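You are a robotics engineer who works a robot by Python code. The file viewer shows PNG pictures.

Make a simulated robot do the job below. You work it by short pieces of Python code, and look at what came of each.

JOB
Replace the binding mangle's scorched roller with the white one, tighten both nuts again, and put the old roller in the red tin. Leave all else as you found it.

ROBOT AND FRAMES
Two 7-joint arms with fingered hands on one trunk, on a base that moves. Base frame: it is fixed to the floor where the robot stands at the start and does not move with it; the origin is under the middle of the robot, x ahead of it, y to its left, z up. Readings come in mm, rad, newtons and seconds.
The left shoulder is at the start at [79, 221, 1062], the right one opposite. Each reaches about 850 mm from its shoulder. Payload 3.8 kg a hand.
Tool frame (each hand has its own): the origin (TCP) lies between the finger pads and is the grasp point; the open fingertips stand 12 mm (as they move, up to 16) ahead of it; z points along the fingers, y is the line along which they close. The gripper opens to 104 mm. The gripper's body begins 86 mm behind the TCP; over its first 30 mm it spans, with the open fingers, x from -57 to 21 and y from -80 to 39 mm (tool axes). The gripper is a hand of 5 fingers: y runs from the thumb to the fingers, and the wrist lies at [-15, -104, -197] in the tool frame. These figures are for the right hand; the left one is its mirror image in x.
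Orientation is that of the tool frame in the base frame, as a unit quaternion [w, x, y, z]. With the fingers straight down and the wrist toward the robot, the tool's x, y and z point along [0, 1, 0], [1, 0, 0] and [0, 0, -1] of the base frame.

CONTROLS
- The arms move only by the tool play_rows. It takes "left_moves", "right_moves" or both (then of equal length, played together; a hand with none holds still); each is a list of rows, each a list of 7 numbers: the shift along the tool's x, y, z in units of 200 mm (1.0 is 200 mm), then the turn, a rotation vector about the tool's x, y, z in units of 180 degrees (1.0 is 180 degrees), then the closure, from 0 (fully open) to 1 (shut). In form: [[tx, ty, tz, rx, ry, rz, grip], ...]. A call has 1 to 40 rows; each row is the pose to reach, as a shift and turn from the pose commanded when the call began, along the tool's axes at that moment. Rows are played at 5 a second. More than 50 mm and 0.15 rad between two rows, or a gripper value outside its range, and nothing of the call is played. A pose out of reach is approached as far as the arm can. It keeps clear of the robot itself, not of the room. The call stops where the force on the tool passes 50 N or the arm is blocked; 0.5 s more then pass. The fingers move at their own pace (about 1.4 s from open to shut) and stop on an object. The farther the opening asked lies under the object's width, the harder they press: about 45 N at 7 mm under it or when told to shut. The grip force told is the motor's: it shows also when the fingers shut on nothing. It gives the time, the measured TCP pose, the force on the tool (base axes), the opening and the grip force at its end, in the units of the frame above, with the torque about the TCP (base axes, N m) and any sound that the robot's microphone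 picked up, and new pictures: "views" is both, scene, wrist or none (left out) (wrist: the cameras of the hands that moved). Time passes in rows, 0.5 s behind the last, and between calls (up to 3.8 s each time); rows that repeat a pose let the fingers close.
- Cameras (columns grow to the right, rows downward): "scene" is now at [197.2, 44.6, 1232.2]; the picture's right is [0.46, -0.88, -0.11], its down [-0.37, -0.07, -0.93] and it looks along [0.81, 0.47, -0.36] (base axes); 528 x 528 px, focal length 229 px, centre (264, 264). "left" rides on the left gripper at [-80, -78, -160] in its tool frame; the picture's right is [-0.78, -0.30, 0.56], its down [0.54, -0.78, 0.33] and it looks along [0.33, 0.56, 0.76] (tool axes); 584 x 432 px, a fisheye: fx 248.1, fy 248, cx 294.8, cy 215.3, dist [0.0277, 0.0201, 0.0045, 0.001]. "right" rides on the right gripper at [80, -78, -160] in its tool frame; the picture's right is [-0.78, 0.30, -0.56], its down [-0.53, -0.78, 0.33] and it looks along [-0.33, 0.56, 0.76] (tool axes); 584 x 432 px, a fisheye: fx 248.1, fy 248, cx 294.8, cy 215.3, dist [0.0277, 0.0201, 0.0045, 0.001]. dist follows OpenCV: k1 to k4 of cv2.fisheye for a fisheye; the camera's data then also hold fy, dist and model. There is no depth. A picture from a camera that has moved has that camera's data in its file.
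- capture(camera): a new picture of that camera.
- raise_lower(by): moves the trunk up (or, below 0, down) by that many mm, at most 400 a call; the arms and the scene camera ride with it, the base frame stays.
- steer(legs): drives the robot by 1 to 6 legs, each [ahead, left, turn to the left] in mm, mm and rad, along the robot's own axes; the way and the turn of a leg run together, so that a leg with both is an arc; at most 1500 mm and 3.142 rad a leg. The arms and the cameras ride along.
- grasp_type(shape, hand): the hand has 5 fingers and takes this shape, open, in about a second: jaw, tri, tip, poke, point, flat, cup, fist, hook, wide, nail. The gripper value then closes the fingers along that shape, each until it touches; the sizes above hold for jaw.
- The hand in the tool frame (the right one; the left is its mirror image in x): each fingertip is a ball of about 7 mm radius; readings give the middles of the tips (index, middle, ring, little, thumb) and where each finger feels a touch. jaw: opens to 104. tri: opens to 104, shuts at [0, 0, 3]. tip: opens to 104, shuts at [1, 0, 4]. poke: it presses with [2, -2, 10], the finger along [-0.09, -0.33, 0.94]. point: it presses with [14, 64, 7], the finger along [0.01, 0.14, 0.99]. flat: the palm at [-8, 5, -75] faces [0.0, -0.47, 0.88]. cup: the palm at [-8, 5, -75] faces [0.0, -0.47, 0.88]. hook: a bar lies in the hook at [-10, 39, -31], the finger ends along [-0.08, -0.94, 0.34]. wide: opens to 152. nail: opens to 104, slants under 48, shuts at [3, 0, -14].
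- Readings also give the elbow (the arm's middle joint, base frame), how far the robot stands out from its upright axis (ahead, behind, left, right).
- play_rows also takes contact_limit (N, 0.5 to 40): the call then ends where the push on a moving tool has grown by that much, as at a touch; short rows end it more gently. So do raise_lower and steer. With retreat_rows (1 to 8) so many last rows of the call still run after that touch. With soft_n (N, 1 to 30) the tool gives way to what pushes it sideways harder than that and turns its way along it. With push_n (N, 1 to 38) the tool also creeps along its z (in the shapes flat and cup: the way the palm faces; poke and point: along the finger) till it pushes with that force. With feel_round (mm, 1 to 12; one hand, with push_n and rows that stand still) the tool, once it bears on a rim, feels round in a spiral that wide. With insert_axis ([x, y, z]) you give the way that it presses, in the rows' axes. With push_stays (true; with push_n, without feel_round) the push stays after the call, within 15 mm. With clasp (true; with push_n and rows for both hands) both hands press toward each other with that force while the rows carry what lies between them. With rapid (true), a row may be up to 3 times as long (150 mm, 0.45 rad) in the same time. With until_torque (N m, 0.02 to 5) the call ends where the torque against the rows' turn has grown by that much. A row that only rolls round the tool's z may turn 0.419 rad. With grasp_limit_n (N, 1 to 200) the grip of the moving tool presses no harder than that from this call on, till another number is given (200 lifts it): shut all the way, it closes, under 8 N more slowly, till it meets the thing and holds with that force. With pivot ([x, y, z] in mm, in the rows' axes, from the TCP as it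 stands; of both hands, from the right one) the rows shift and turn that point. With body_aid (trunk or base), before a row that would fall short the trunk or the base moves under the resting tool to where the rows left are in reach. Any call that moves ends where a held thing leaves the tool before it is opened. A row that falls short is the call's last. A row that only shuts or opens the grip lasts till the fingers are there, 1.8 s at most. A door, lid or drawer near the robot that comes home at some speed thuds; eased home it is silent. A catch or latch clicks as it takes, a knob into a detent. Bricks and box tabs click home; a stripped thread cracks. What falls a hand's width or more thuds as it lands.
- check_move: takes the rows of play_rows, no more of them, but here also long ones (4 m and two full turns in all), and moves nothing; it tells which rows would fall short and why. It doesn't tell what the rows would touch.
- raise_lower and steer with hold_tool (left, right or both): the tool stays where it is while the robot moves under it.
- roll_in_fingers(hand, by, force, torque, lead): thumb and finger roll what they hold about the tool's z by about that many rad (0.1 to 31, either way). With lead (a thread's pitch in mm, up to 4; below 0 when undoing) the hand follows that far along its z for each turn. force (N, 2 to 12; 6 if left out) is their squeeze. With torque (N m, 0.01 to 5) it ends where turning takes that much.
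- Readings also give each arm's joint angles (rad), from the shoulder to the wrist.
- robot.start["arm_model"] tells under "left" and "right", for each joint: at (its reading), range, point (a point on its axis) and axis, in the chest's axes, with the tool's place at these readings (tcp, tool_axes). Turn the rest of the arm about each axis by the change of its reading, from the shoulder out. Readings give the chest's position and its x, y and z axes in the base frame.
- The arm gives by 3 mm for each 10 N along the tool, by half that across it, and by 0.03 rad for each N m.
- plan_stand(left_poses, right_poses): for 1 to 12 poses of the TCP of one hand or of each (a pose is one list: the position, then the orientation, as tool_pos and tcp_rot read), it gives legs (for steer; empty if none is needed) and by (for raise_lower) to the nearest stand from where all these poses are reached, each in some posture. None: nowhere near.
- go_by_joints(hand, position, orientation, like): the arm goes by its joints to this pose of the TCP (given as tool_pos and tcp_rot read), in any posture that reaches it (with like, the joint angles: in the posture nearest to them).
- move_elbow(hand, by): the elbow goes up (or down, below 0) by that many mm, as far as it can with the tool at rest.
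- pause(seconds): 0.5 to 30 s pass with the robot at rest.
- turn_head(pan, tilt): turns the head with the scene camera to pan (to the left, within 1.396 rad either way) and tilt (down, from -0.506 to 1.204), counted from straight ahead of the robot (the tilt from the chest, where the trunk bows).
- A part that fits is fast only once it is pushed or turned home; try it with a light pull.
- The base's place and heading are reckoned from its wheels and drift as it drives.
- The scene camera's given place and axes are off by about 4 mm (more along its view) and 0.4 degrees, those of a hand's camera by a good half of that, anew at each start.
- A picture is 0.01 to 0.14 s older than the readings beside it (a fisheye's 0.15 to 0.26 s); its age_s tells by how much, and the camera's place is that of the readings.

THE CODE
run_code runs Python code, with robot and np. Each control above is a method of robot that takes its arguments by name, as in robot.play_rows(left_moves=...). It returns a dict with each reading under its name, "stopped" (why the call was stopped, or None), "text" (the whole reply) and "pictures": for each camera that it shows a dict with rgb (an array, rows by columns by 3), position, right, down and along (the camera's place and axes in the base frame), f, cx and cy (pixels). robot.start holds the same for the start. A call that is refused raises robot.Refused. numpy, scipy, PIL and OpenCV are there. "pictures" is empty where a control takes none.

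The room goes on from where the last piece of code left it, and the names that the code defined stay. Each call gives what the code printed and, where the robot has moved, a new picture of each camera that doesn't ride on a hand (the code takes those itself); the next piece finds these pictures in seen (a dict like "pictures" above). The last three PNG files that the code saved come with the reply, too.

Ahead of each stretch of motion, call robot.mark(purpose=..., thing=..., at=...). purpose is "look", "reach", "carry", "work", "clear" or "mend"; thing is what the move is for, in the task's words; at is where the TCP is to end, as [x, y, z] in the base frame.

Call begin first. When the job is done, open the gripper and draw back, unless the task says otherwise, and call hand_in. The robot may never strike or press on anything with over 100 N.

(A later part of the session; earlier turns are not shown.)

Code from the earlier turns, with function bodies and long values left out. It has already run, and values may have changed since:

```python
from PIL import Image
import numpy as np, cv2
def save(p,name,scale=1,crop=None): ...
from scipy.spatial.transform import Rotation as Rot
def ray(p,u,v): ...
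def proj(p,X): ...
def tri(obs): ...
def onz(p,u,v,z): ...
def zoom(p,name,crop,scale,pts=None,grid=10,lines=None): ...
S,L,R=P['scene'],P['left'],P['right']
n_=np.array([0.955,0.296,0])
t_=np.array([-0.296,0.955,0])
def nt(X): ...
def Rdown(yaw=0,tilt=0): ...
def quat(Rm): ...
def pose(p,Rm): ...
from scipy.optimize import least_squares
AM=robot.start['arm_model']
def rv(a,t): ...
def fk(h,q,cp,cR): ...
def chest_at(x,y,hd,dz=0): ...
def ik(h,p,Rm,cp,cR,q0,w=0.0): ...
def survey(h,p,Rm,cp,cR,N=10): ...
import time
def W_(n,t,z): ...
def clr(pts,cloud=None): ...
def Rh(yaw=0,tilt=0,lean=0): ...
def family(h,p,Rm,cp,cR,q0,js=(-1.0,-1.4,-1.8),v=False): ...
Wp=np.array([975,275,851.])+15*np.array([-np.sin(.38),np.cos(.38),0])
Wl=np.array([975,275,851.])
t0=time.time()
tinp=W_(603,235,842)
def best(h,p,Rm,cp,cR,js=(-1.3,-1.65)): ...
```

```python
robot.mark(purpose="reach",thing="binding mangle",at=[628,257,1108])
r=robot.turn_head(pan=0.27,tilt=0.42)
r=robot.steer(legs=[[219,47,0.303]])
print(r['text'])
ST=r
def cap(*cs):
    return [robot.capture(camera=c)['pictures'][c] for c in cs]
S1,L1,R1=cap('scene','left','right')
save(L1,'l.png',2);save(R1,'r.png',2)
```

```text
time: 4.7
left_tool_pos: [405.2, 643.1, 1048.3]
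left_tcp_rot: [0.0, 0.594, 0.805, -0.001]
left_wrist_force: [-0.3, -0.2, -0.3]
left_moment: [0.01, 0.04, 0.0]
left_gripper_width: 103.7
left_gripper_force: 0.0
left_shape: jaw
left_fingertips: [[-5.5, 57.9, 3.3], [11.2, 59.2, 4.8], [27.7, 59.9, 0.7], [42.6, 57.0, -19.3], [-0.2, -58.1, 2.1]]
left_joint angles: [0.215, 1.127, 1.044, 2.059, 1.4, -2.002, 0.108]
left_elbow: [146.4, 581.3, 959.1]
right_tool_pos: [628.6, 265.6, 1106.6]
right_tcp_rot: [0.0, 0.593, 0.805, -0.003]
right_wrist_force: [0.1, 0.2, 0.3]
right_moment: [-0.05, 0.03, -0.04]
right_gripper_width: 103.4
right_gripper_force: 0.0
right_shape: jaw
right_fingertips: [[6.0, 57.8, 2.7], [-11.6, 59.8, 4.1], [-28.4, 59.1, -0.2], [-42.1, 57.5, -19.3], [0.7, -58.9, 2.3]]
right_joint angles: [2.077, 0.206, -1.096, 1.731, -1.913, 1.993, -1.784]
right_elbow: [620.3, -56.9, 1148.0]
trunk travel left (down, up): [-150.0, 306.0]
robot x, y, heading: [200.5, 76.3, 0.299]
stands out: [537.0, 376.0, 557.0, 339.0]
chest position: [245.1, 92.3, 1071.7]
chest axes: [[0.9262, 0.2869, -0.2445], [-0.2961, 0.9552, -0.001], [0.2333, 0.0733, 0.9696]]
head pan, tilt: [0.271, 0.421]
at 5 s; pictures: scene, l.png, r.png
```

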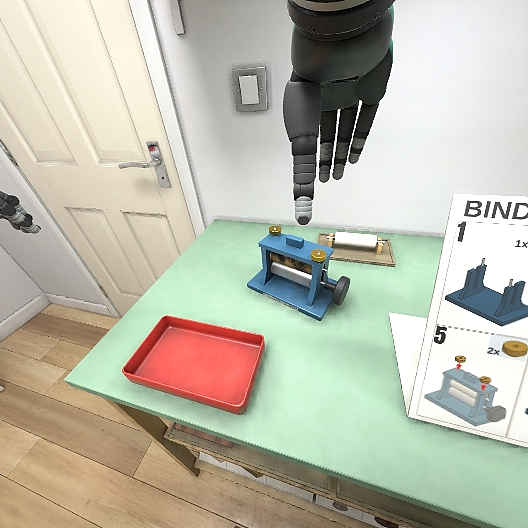

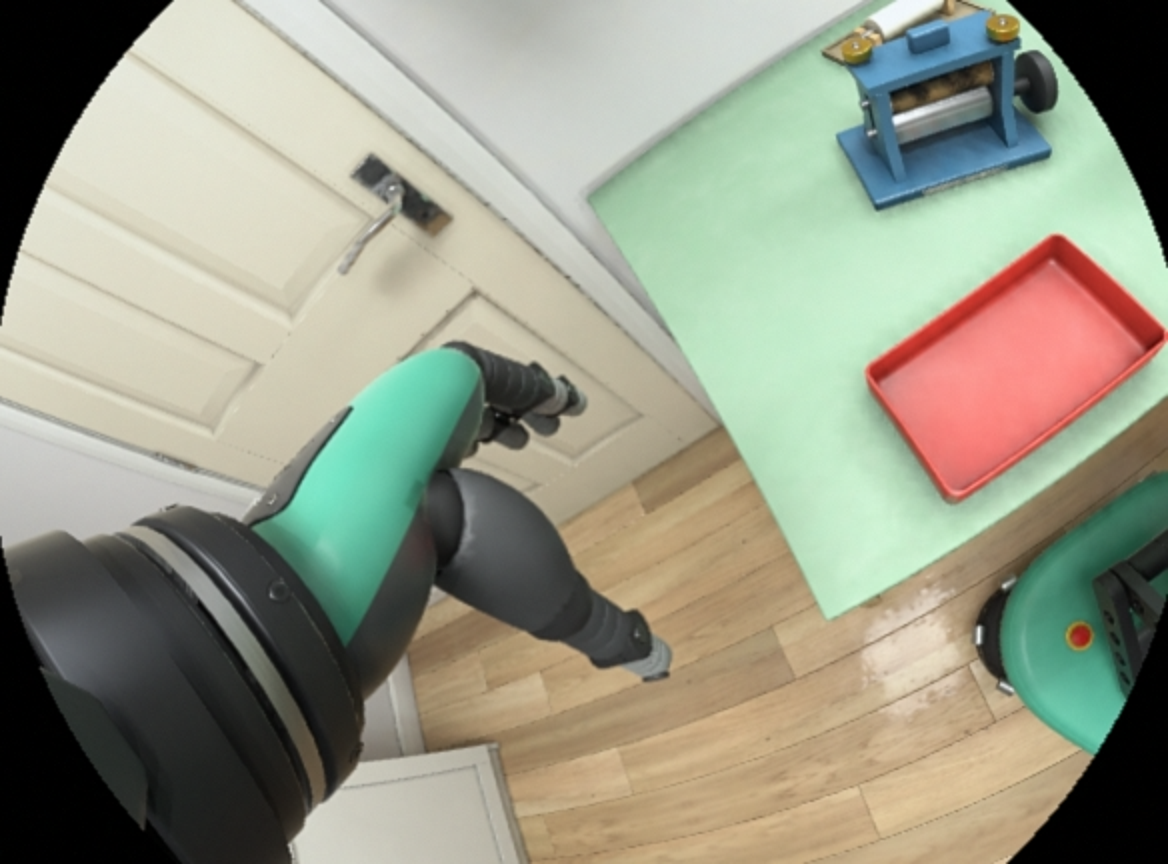

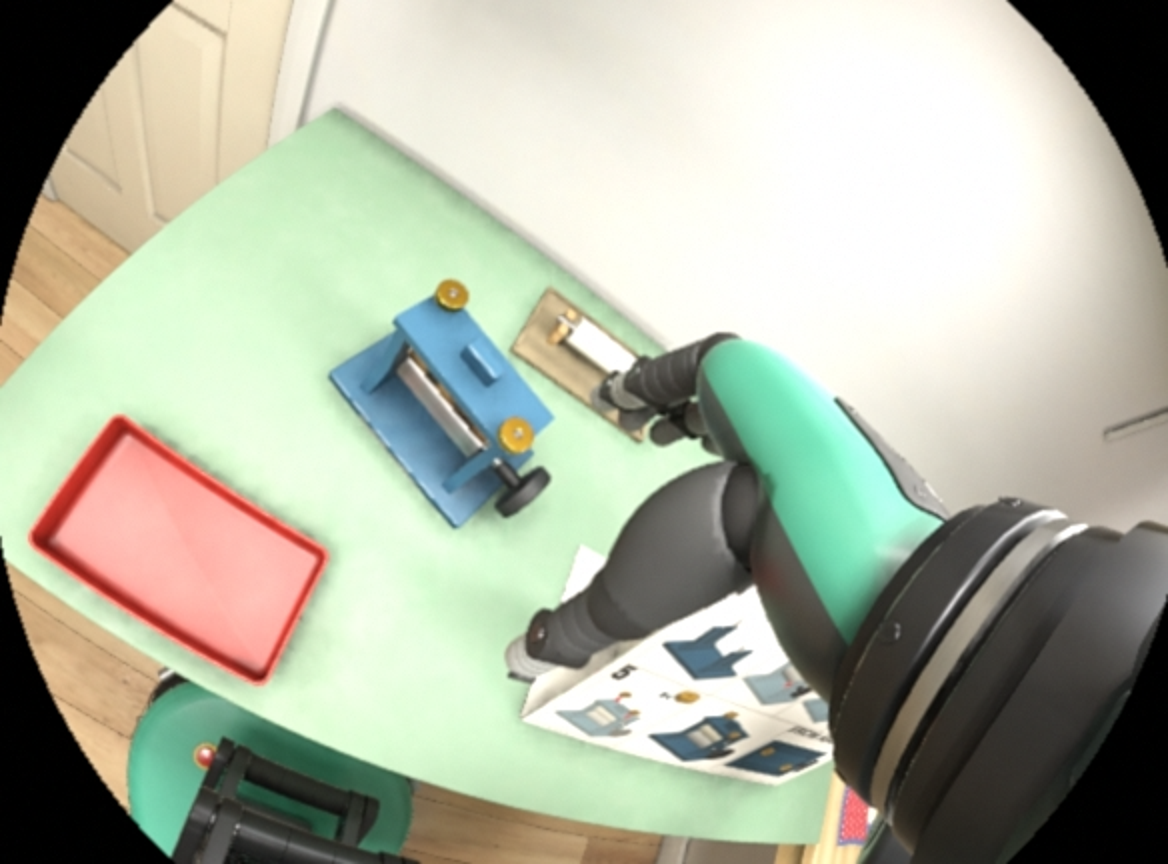

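```python
def capavg(c,N=4):
    ps=[robot.capture(camera=c)['pictures'][c] for i in range(N)]
    p=dict(ps[-1]);p['rgb']=np.mean([x['rgb'].astype(float) for x in ps],0).round().astype(np.uint8);return p
S1,L1,R1=capavg('scene'),capavg('left'),capavg('right')
zoom(S1,'s.png',(240,215,400,330),9)
zoom(L1,'l.png',(405,0,545,115),9)
zoom(R1,'r.png',(155,130,330,275),8)
```

```text
at 5 s; pictures: s.png, l.png, r.png
```

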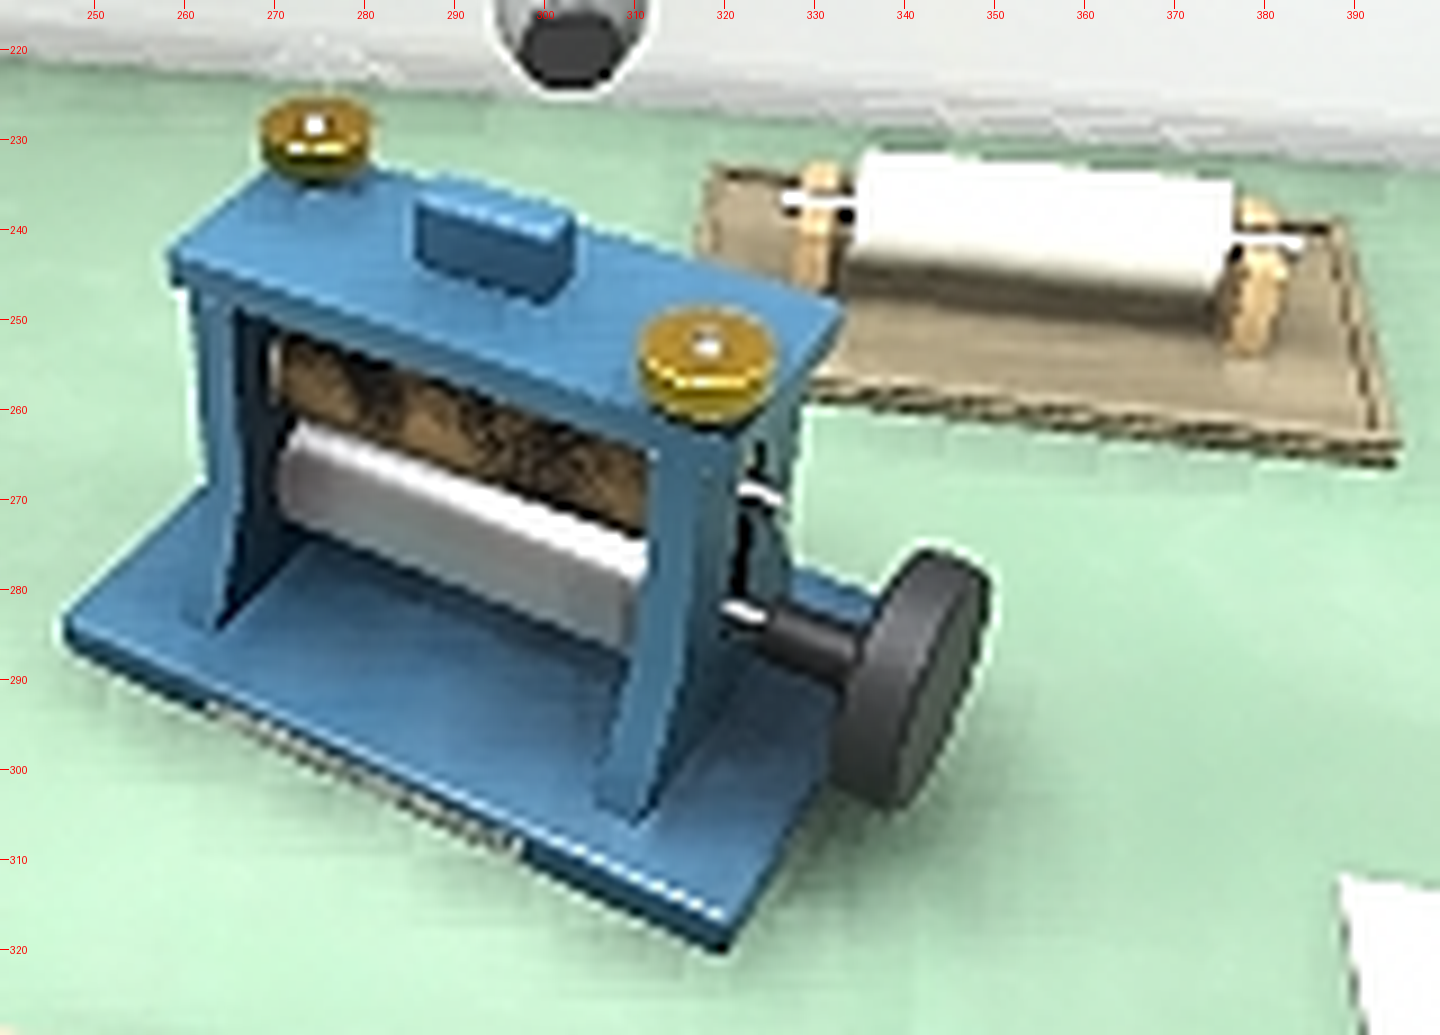

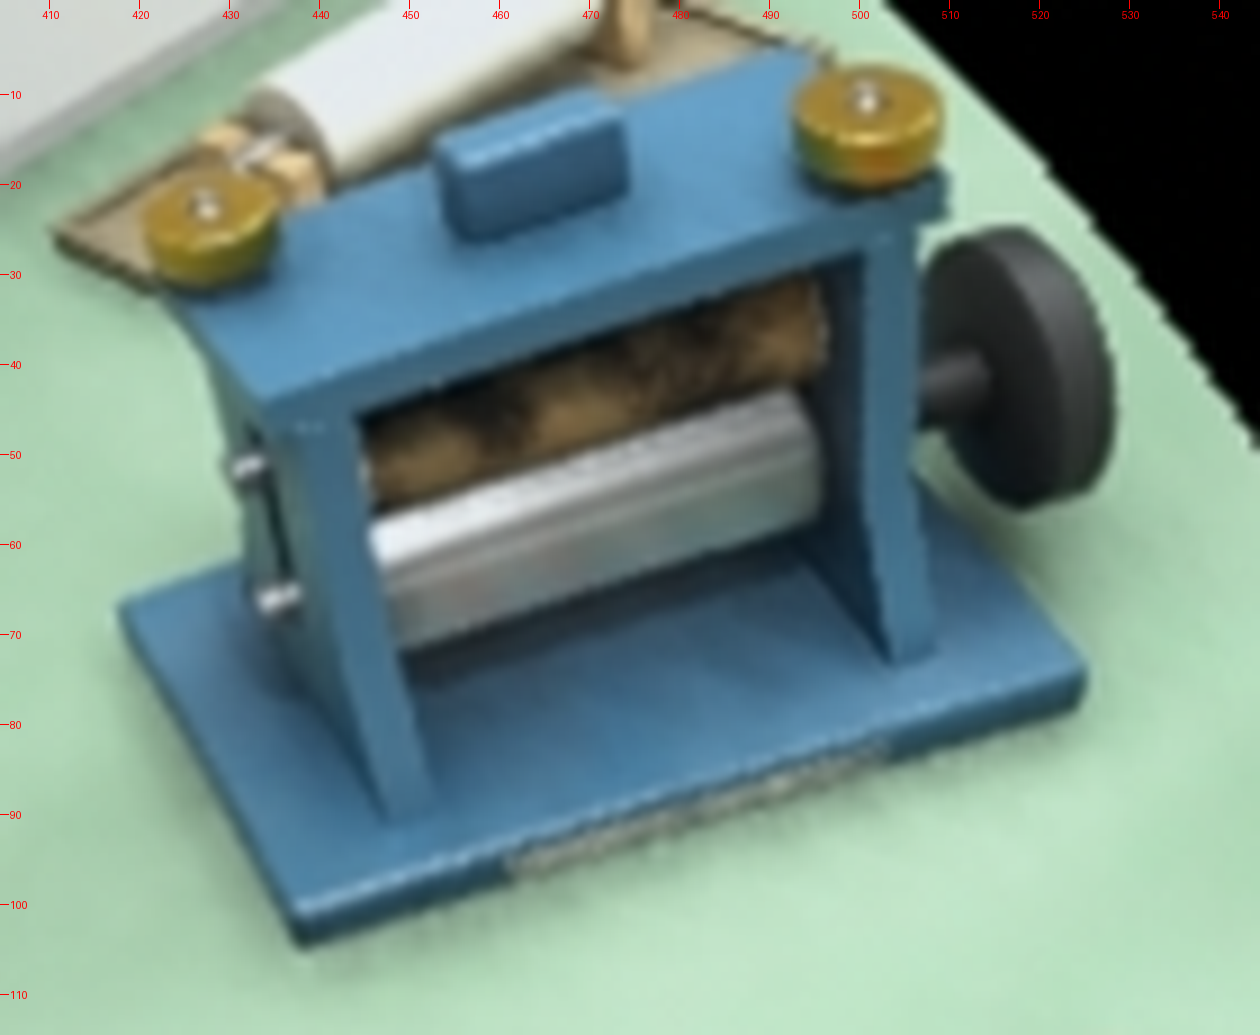

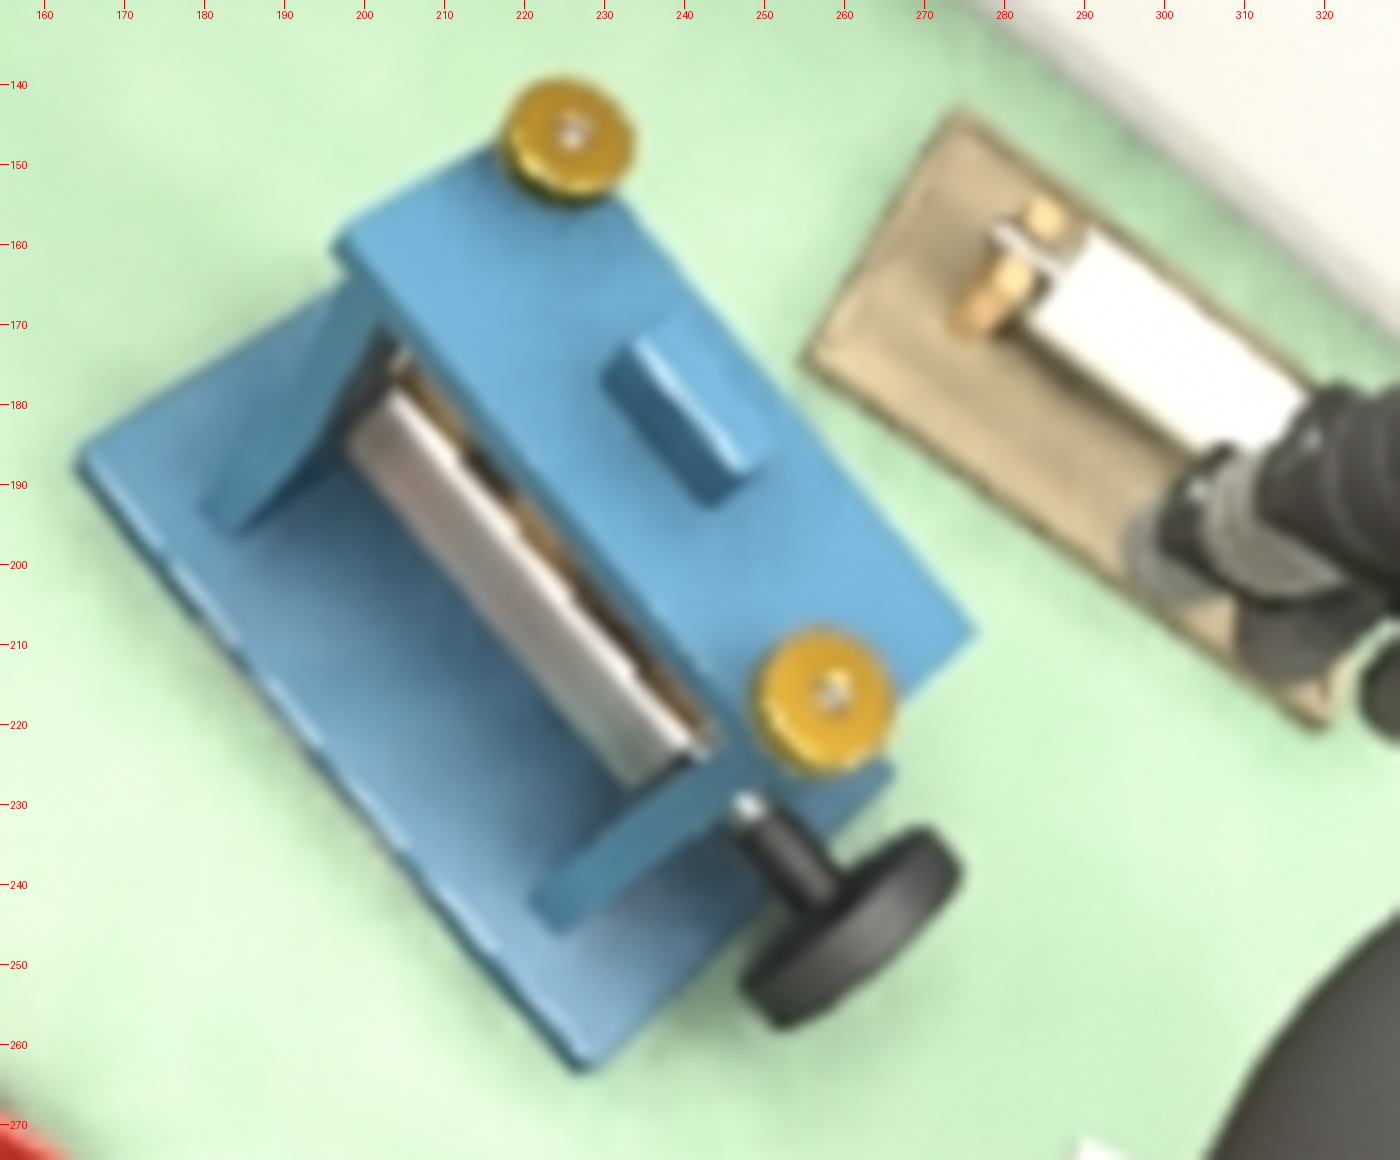

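```python
VIEW={'S':(S,'scene',0),'L':(L,'left',0),'R':(R,'right',0),'S1':(S1,'scene',1),'L1':(L1,'left',1),'R1':(R1,'right',1)}
OBS={
'studL':dict(S=(257.3,269.8),L=(289.4,76.4),R=(154,36.2),S1=(274.5,228.4),L1=(427.5,22.3),R1=(226,146.0)),
'studR':dict(S=(286.3,279.8),L=(342.3,49),R=(186.4,75.3),S1=(318,252.8),L1=(500.9,10.6),R1=(258.7,215.9)),
'baseFL':dict(S=(240.5,316),L=(318.8,138.7),R=(110.2,91.5),S1=(246.8,285.5),L1=(438,105),R1=(163.7,188.5)),
'baseFR':dict(S=(295,330.3),L=(387.3,93.3),R=(172.5,137.8),S1=(319.7,320.7),L1=(524.5,78.5),R1=(226.8,263.8)),
'plateFL':dict(S=(246.5,279.7),L=(295.3,93),R=(131.5,47.5),S1=(258,242.3),L1=(433.5,44),R1=(197.3,158)),
'plateBR':dict(S=(297,277.5),L=(340.5,44),R=(203,74),S1=(333.5,248.3),L1=(493,4.5),R1=(276.8,208.3)),
'lugFRb':dict(S=(275,280),L=(325.5,63),R=(172.3,65),S1=(299.8,248.3),L1=(474.3,20.5),R1=(243,193)),
'lugFLb':dict(S=(265.7,277.7),L=(312.5,72.5),R=(160,56),S1=(285.7,243.8),L1=(456.5,26.5),R1=(229.3,177)),
'lugFLt':dict(S1=(285.7,237),L1=(455,17.5),R1=(233.7,172.5),R=(161.5,50.5)),
'lugFRt':dict(S1=(300.3,241),L1=(473.7,12.3),R1=(247,189),R=(174.8,58.5)),
'boardFR':dict(S=(347.2,292),L=(364.5,37),R=(255.2,104),S1=(395,266),R1=(319.5,221)),
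'boardBL':dict(R=(203.3,50.5),S1=(318.7,233),L1=(410.5,25.5),R1=(274.3,142.8)),
'waxL':dict(S=(296.7,277),R=(207.5,57.5),S1=(326.5,236.5),R1=(278.3,158.3)),
'waxR':dict(S=(337.3,276),R=(256,80.2),S1=(384.3,241.5)),
'oldaxR':dict(S=(295.3,293.3),R=(190.7,92.8),S1=(326,270)),
'oldaxL':dict(L=(299.7,98),L1=(431,51.3)),
'tabFL':dict(S=(104.8,390),S1=(64.3,379),L1=(415.3,309.3)),
'tabBL':dict(S=(210,276.5),L=(215.5,161),S1=(215,219),L1=(294.3,100),R1=(167.5,54)),
}
CAMS=['scene','left','right']
CAL={c:np.zeros(6) for c in CAMS}
def corr(p,c,cal=None,odo=None):
    cal=CAL[c] if cal is None else cal
    M=np.array([p['right'],p['down'],p['along']]).T
    U,_,Vt=np.linalg.svd(M);M=U@Vt
    pos=np.array(p['position'])+M@cal[:3];M=M@Rot.from_rotvec(cal[3:]).as_matrix()
    if odo is not None:
        Rz=rv([0,0,1],odo[2]);pos=Rz@pos+np.array([odo[0],odo[1],0]);M=Rz@M
    q=dict(p);q.update(position=pos,right=M[:,0],down=M[:,1],along=M[:,2]);return q
PT={}
def bundle(level=(('baseFL','baseFR','tabFL','tabBL'),('studL','studR'),('plateFL','plateBR','lugFRb','lugFLb'),('waxL','waxR'),('oldaxL','oldaxR')),show=True):
    names=list(OBS);vn=list(VIEW)
    X0=[tri([(VIEW[v][0],*uv) for v,uv in OBS[n].items()])[0] for n in names]
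    def unpack(x):
        cal={c:x[6*i:6*i+6] for i,c in enumerate(CAMS)};odo=x[18:21]
        vv=x[21:21+6*len(vn)].reshape(-1,6);X=x[21+6*len(vn):].reshape(-1,3);return cal,odo,vv,X
    def f(x,det=False):
        cal,odo,vv,X=unpack(x);res=[];D={}
        V={v:corr(VIEW[v][0],VIEW[v][1],cal[VIEW[v][1]]+vv[i],odo if VIEW[v][2]==0 else None) for i,v in enumerate(vn)}
        for n,Xi in zip(names,X):
            for v,uv in OBS[n].items():
                e=proj(V[v],Xi)-np.array(uv);res+=list(e/(0.3 if n.startswith('stud') else 0.6));D[n,v]=e
        if det: return D
        for c in CAMS:
            s=(2.5,2.5,4,.005,.005,.005) if c=='scene' else (1.4,1.4,2.2,.003,.003,.003)
            res+=list(cal[c]/np.array(s))
        res+=list(odo/np.array([5,5,.01]))
        res+=list((vv/np.array([.4,.4,.4,.001,.001,.001])).ravel())
        for g in level:
            z=np.array([X[names.index(n)][2] for n in g if n in names]);res+=list((z-z.mean())/0.4)
        return np.array(res)
    x0=np.r_[np.zeros(21+6*len(vn)),np.ravel(X0)]
    s=least_squares(f,x0,loss='soft_l1',f_scale=1.5,x_scale='jac',max_nfev=25)
    cal,odo,vv,X=unpack(s.x)
    for c in CAMS: CAL[c]=cal[c].copy()
    for n,Xi in zip(names,X): PT[n]=Xi.copy()
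    if show:
        for c in CAMS: print(c,cal[c][:3].round(1),cal[c][3:].round(4))
        print('odo',odo.round(3));D=f(s.x,True)
        for n in names: print(n,PT[n].round(1),' '.join(f"{v}:{np.linalg.norm(D[n,v]):.1f}" for v in OBS[n]))
bundle()
```

```text
scene [-0.2 -2.6 13. ] [-0.0061 -0.0017 -0.0079]
left [-0.9  3.7 -1.7] [-0.0004 -0.001  -0.0005]
right [ 2.   1.8 -0.7] [-0.0035  0.0073  0.0021]
odo [-0.958  1.549 -0.004]
studL [785. 410. 945.] S:0.2 L:0.1 R:0.1 S1:0.3 L1:0.2 R1:0.3
studR [741.2 289.2 944.8] S:0.7 L:0.1 R:0.3 S1:0.2 L1:0.2 R1:0.4
baseFL [708.  448.  811.1] S:0.1 L:0.6 R:0.1 S1:1.0 L1:0.2 R1:0.7
baseFR [699.3 256.9 810.9] S:0.4 L:0.1 R:0.2 S1:0.6 L1:0.2 R1:0.3
plateFL [735.9 423.1 931.7] S:0.2 L:0.6 R:0.1 S1:0.1 L1:0.7 R1:0.0
plateBR [787.6 275.4 931.7] S:0.6 L:0.3 R:0.3 S1:0.9 L1:0.3 R1:0.4
lugFRb [757.  332.9 931.9] S:0.6 L:0.4 R:0.1 S1:0.4 L1:0.3 R1:0.2
lugFLb [758.7 367.1 931.8] S:0.8 L:0.4 R:0.3 S1:0.3 L1:0.3 R1:0.3
lugFLt [758.7 366.7 948.5] S1:0.3 L1:1.1 R1:0.4 R:0.8
lugFRt [756.6 332.6 949.1] S1:0.3 L1:0.1 R1:0.2 R:0.4
boardFR [959.1 157.2 810. ] S:0.3 L:0.3 R:0.2 S1:0.8 R1:0.2
boardBL [1015.4  387.6  817. ] R:0.5 S1:0.1 L1:0.3 R1:0.3
waxL [959.9 345.3 846. ] S:0.1 R:0.2 S1:0.5 R1:0.9
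waxR [1005.8  199.3  846. ] S:0.6 R:0.1 S1:0.3
oldaxR [757.8 274.  896.1] S:0.3 R:0.1 S1:0.1
oldaxL [765.4 423.  896.1] L:0.1 L1:0.1
tabFL [356.2 593.3 811. ] S:0.5 S1:0.4 L1:0.1
tabBL [945.4 774.8 810.9] S:1.2 L:0.5 S1:0.7 L1:1.6 R1:0.6
at 5 s; pictures: none, as the robot has not moved
```

```python
from scipy.interpolate import PchipInterpolator, CubicSpline
def q2R(q): return Rot.from_quat([q[1],q[2],q[3],q[0]]).as_matrix()
def cur(h): return np.array(ST[h+'_tool_pos'],float),q2R(ST[h+'_tcp_rot'])
GR={'left':0.0,'right':0.0}
def g_of(w): return float(np.clip(1-w/104.0,0,1))
def mkpath(h,wps,step=32,rstep=0.10,N=None,ease=True):
    # wps: list of (pos,R or None,grip or None); smooth path through them
    p0,R0=cur(h);ps=[p0];rs=[np.zeros(3)];gs=[GR[h]]
    for p,Rm,g in wps:
        ps.append(np.array(p,float));rs.append(rs[-1] if Rm is None else Rot.from_matrix(R0.T@Rm).as_rotvec());gs.append(gs[-1] if g is None else g)
    ps,rs,gs=np.array(ps),np.array(rs),np.array(gs)
    d=np.maximum(np.maximum(np.linalg.norm(np.diff(ps,axis=0),axis=1)/step,np.linalg.norm(np.diff(rs,axis=0),axis=1)/rstep),0.3)
    s=np.r_[0,np.cumsum(d)]
    F=PchipInterpolator(s,np.c_[ps,rs,gs]) 
    if N is None: N=int(np.ceil(s[-1]*(1.3 if ease else 1)))+(1 if ease else 0)
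    u=np.arange(1,N+1)/N
    if ease: u=0.45*u+0.55*(0.5-0.5*np.cos(np.pi*u))
    Y=F(u*s[-1]);rows=[]
    for y in Y: rows.append([*(R0.T@(y[:3]-p0)/200),*(y[3:6]/np.pi),float(np.clip(y[6],0,1))])
    return [[float(v) for v in r] for r in rows]
def brief(r,hs=('left','right')):
    print('t',r['time'],'stopped:',r['stopped'])
    for h in hs:
        if h+'_tool_pos' not in r: continue
        print(h,r[h+'_tool_pos'],r[h+'_tcp_rot'],'F',r[h+'_wrist_force'],'M',r[h+'_moment'],'w',r[h+'_gripper_width'],'gf',r[h+'_gripper_force'])
        print('   q',r[h+'_joint angles'],'elbow',r[h+'_elbow'])
    known=('time','left_tool_pos','left_tcp_rot','left_wrist_force','left_moment','left_gripper','left_shape','left_fingertips','left_joint','left_elbow','right_tool_pos','right_tcp_rot','right_wrist_force','right_moment','right_gripper','right_shape','right_fingertips','right_joint','right_elbow','trunk travel','robot x','stands out','chest','head pan')
    for l in r['text'].split('\n'):
        if not l.startswith(known): print('  >',l)
def upd(r):
    global ST
    ST={**ST,**r};return r
def play(left=None,right=None,quiet=False,**kw):
    a={}
    if left is not None: a['left_moves']=left
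    if right is not None: a['right_moves']=right
    r=upd(robot.play_rows(**a,**kw))
    if left is not None: GR['left']=left[-1][6]
    if right is not None: GR['right']=right[-1][6]
    if not quiet: brief(r,[h for h,x in (('left',left),('right',right)) if x is not None])
    return r
def both(lw,rw,**kw):
    a=mkpath('left',lw,**kw);b=mkpath('right',rw,**kw);N=max(len(a),len(b))
    return mkpath('left',lw,N=N,**kw),mkpath('right',rw,N=N,**kw)
def chk(left=None,right=None):
    a={}
    if left is not None: a['left_moves']=left
    if right is not None: a['right_moves']=right
    print(robot.check_move(**a)['text'])
RR=Rh(0.55);RL=Rh(0.0)
a,b=both([([775,545,1010],RL,g_of(50))],[([738,289,1000],RR,g_of(50))])
print(len(a));chk(a,b)
```

```text
17
every row is in reach
left fingertips at the last pose, as now bent (base frame): [[832.0, 537.0, 1009.0], [833.0, 554.0, 1008.0], [834.0, 571.0, 1012.0], [831.0, 586.0, 1031.0], [715.0, 543.0, 1010.0]]
right fingertips at the last pose, as now bent (base frame): [[784.0, 323.0, 999.0], [793.0, 309.0, 998.0], [802.0, 294.0, 1002.0], [808.0, 280.0, 1020.0], [687.0, 257.0, 999.0]]
at 5 s; pictures: scene
```

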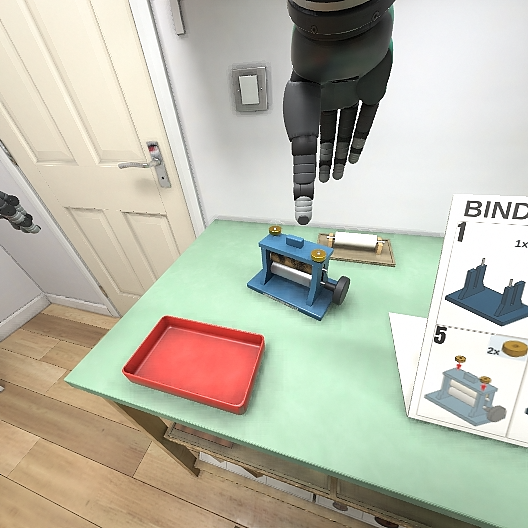

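```python
robot.mark(purpose="reach",thing="right nut",at=[738,289,1000])
upd(robot.grasp_type(shape='tip',hand='right'));upd(robot.grasp_type(shape='tip',hand='left'))
a,b=both([([775,545,1010],RL,g_of(50))],[([738,289,1000],RR,g_of(50))])
r=play(a,b)
print(r['right_fingertips'],r['left_fingertips'],r['chest position'])
S3,L3,R3=capavg('scene'),capavg('left'),capavg('right')
save(L3,'l.png',2);save(R3,'r.png',2)
```

```text
t 10.6 stopped: None
left [775.6, 544.6, 1009.4] [-0.001, 0.706, 0.708, -0.001] F [0.4, 0.0, 0.7] M [-0.07, 0.03, 0.04] w 50.7 gf 0.1
   q [-0.62, 2.412, 0.85, 1.239, 2.094, -0.915, 0.028] elbow [342.9, 540.8, 1200.7]
right [737.8, 289.4, 999.6] [0.001, 0.49, 0.872, 0.002] F [-0.6, -0.3, -0.4] M [-0.01, 0.03, -0.01] w 50.0 gf 0.1
   q [1.958, 0.347, -1.349, 1.607, -1.976, 1.485, -2.147] elbow [636.5, -92.9, 1110.0]
  > left joints allow a turn about the tool's z of: [0.698, -1.222]
  > right joints allow a turn about the tool's z of: [1.745, -0.698]
[[-0.3, 31.5, 4.3], [-9.2, -5.0, -47.0], [-24.7, -7.0, -54.2], [-37.1, -8.3, -62.3], [0.1, -33.1, 3.9]] [[-0.4, 31.9, 3.5], [8.1, -3.6, -48.3], [24.8, -7.2, -54.8], [37.2, -7.7, -61.4], [-0.5, -32.8, 2.8]] [242.3, 92.4, 1071.5]
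at 11 s; pictures: scene, l.png, r.png
```

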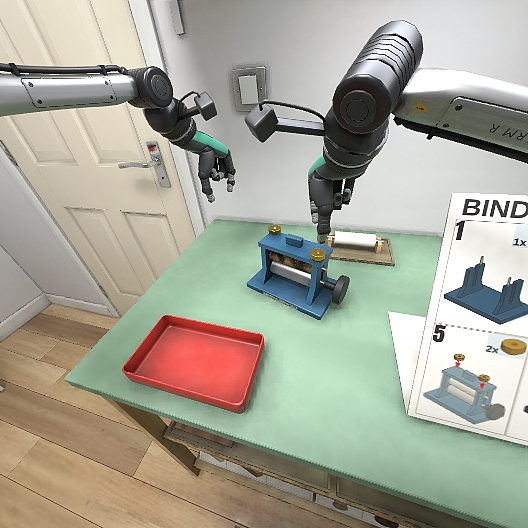

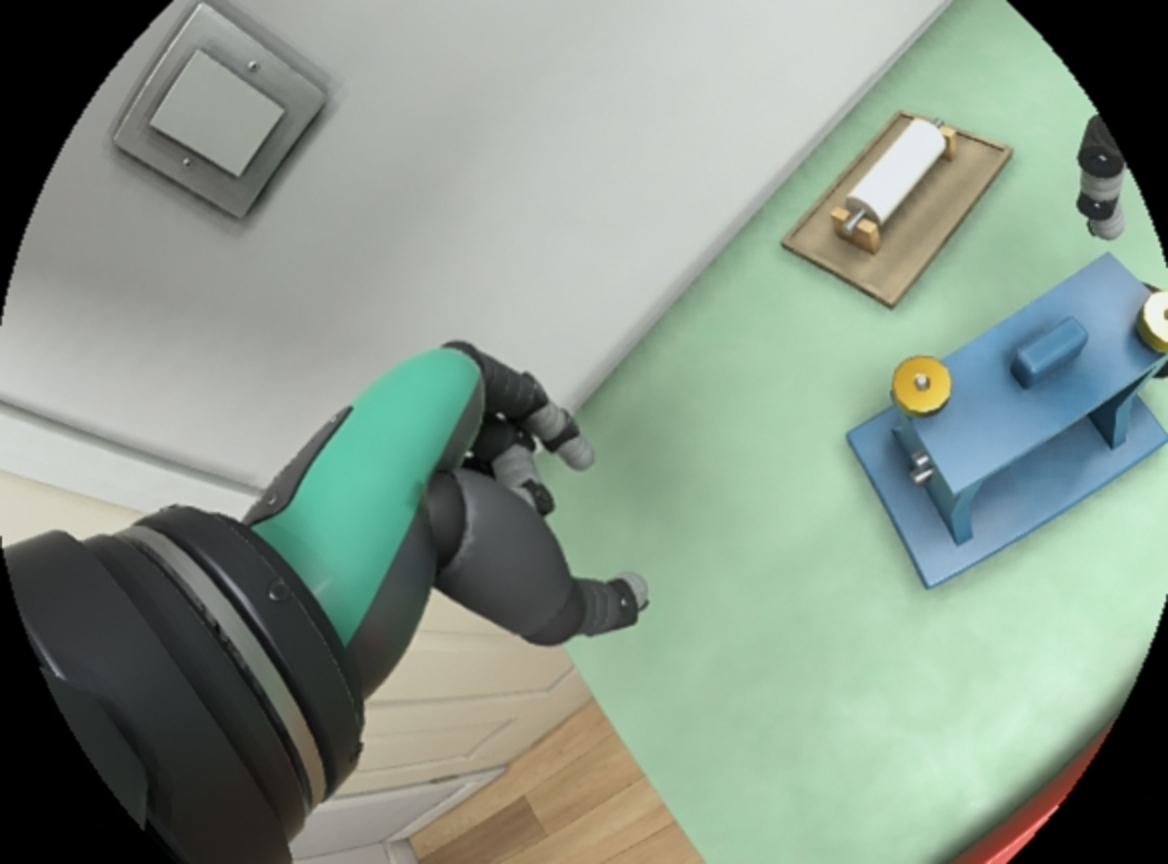

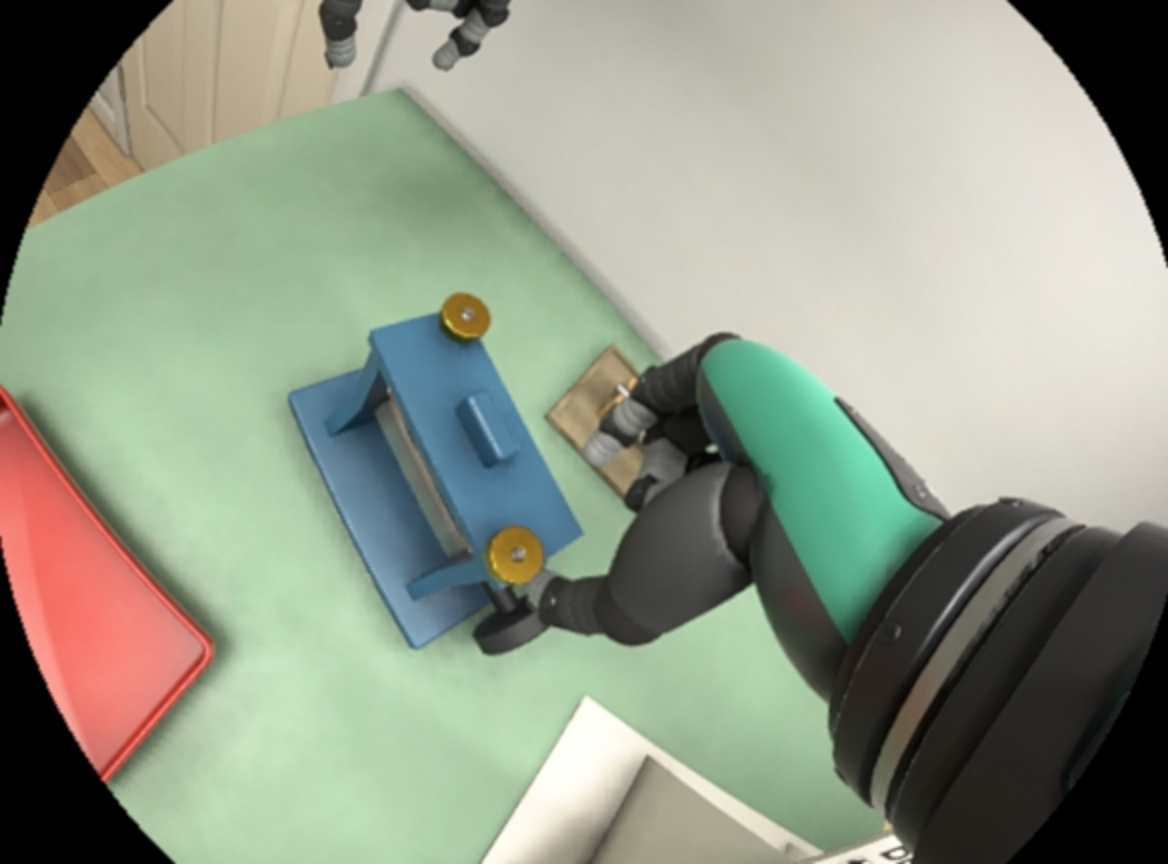

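```python
def tips(h,r=None):
    r=ST if r is None else r
    p=np.array(r[h+'_tool_pos']);Rm=q2R(r[h+'_tcp_rot']);return [p+Rm@np.array(t) for t in r[h+'_fingertips']]
TP3=[tips('right')[0],tips('right')[4],tips('left')[0],tips('left')[4]]
pts=list(PT.values())+TP3
zoom(corr(R3,'right'),'r.png',(135,135,335,335),7,pts=pts)
zoom(corr(L3,'left'),'l.png',(380,45,584,305),5.5,pts=pts)
zoom(corr(S3,'scene'),'s.png',(190,170,400,330),7,pts=pts)
```

```text
at 11 s; pictures: r.png, l.png, s.png
```

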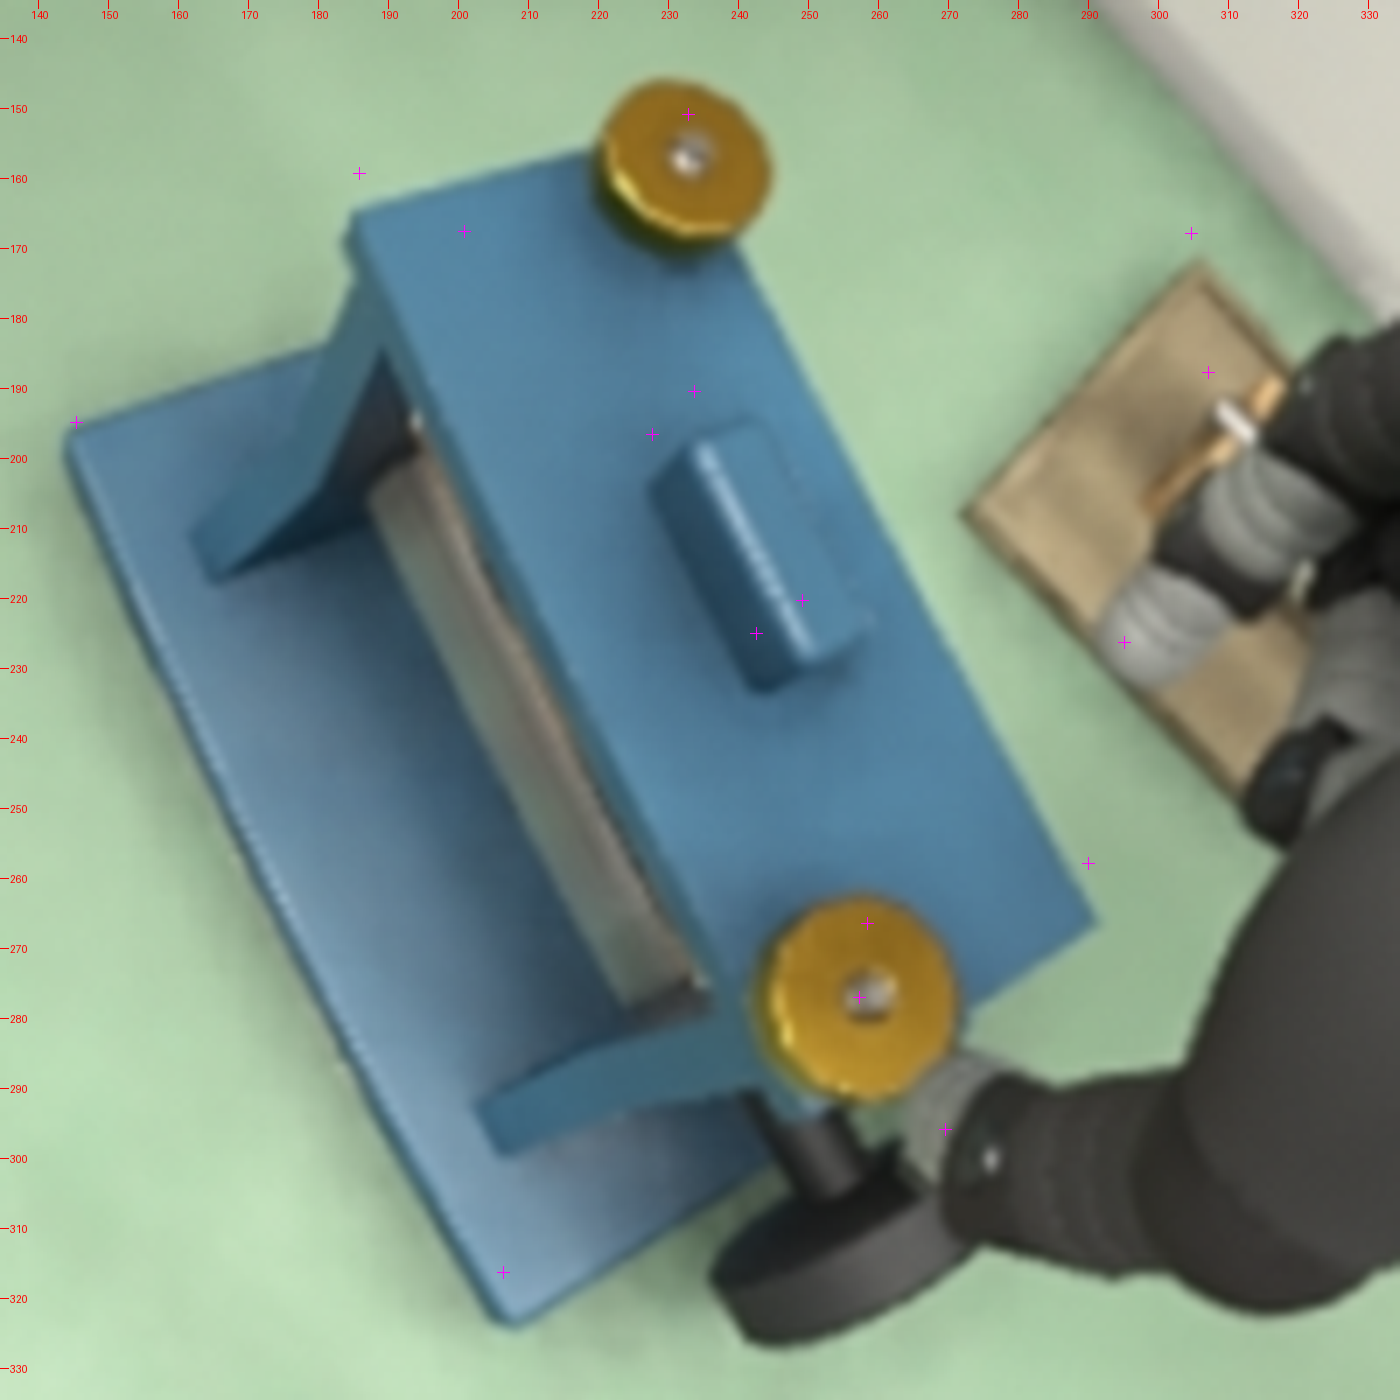

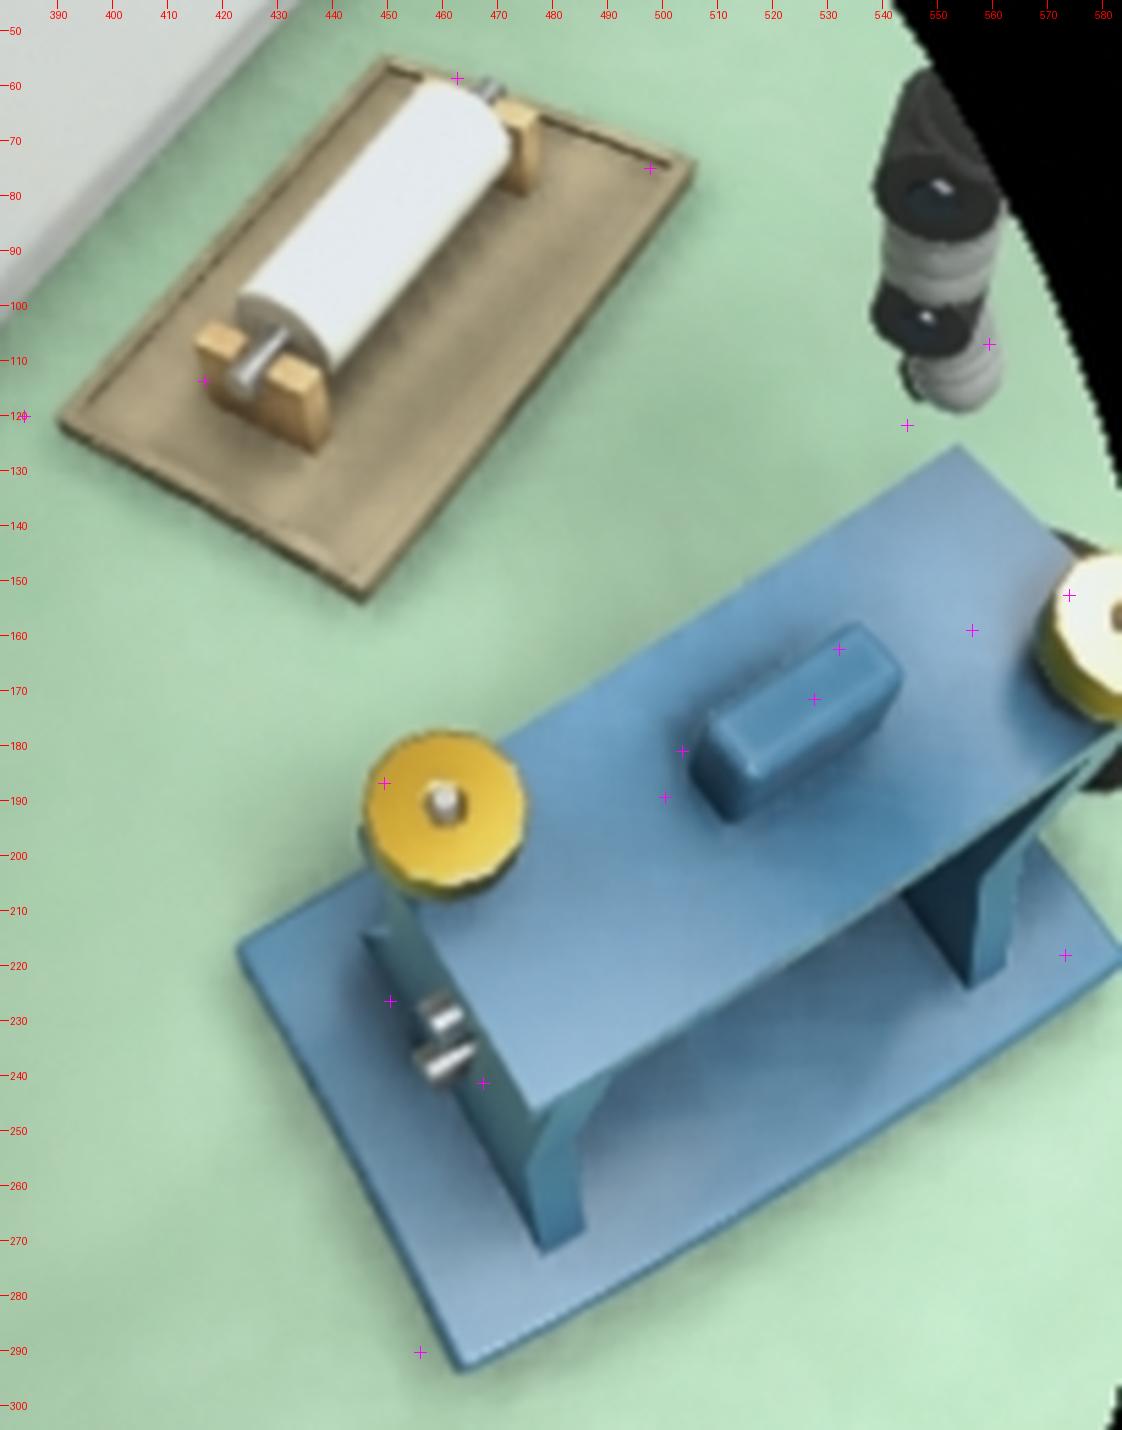

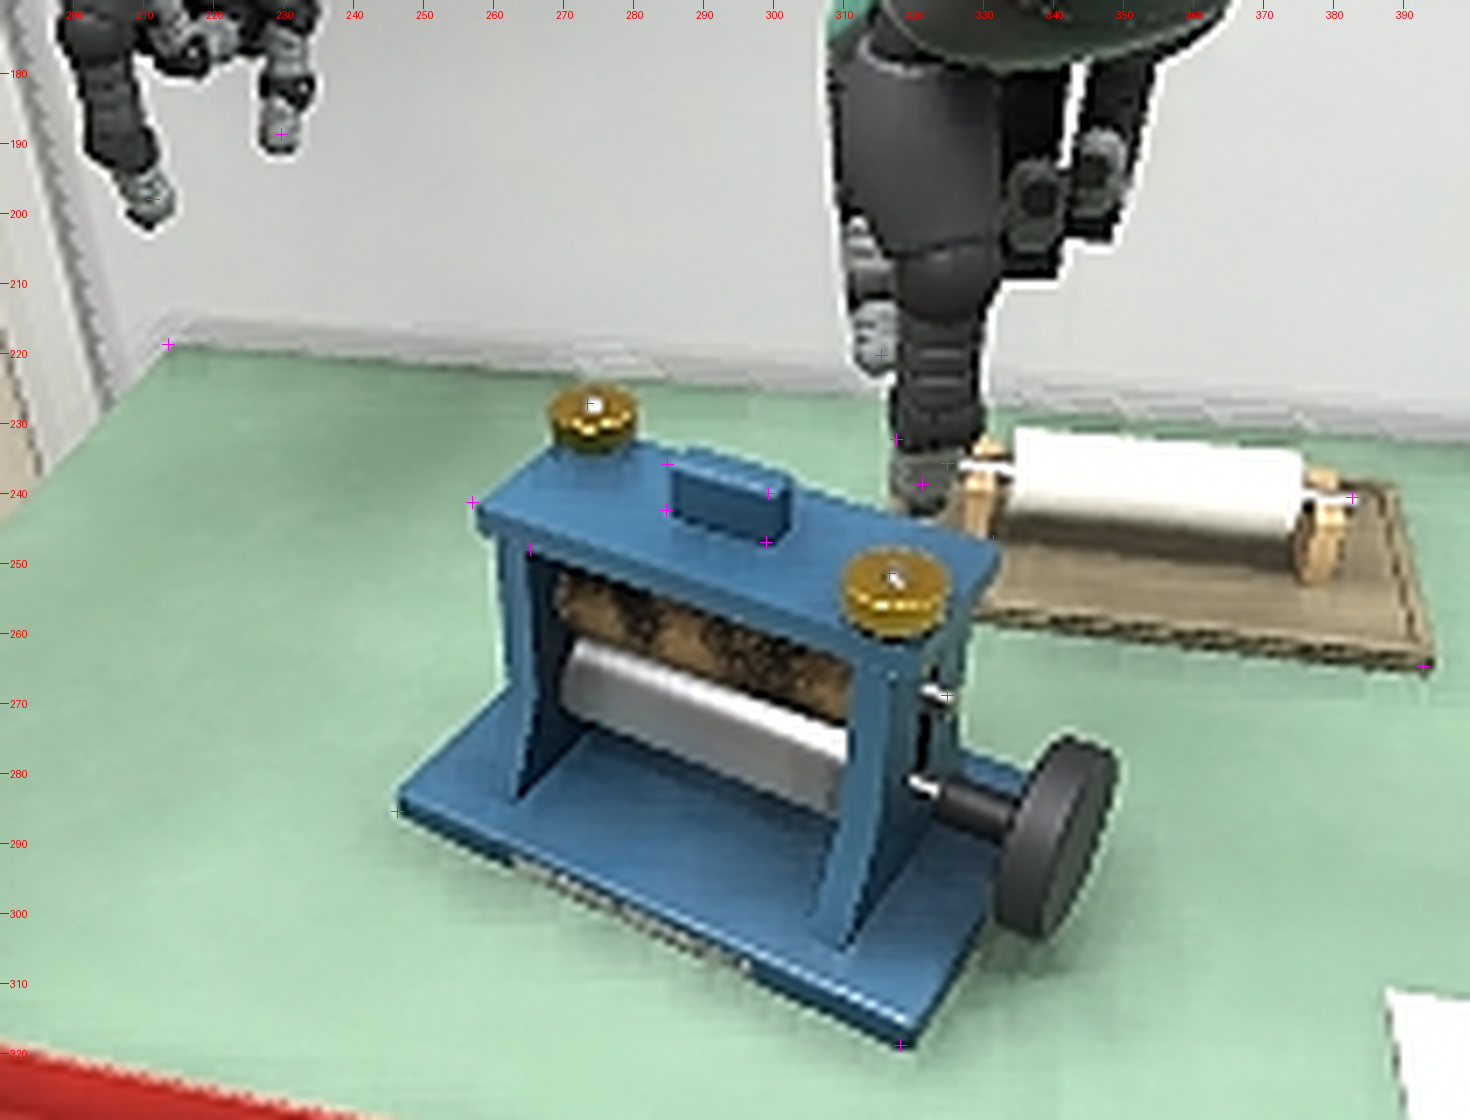

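```python
def circ(c,r,nrm=(0,0,1),N=40):
    nrm=np.array(nrm,float);nrm/=np.linalg.norm(nrm);a=np.cross(nrm,[1,0.1,0.2]);a/=np.linalg.norm(a);b=np.cross(nrm,a)
    return [np.array(c)+r*(np.cos(t)*a+np.sin(t)*b) for t in np.linspace(0,2*np.pi,N)]
def balls(p,T): return [circ(t,7,t-p['position']) for t in T]
def montage(names,out):
    ims=[Image.open(n) for n in names];W=sum(i.width for i in ims);H=max(i.height for i in ims)
    m=Image.new('RGB',(W,H));x=0
    for i in ims: m.paste(i,(x,0));x+=i.width
    m.save(out)
zoom(L3,'a.png',(265,205,335,315),9,lines=balls(L3,TP3))
zoom(R3,'b.png',(250,205,320,315),9,lines=balls(R3,TP3))
zoom(R3,'c.png',(155,5,240,45),9,lines=balls(R3,TP3))
zoom(L3,'d.png',(530,90,575,130),9,lines=balls(L3,TP3))
montage(['a.png','b.png'],'m1.png');montage(['c.png','d.png'],'m2.png')
zoom(S3,'s.png',(195,175,340,255),9,lines=balls(S3,TP3))
for p in (L3,R3,S3): print([proj(p,t).round(1) for t in TP3])
```

```text
[array([561.2, 110.7]), array([645.2, 138.2]), array([291.6, 228.2]), array([316.6, 298.6])]
[array([299.2, 229.2]), array([273.8, 299.3]), array([222. ,  31.4]), array([170.1,  29.1])]
[array([313.1, 221.2]), array([318.7, 238.9]), array([229.5, 191.1]), array([211.8, 200.3])]
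at 11 s; pictures: m1.png, m2.png, s.png
```

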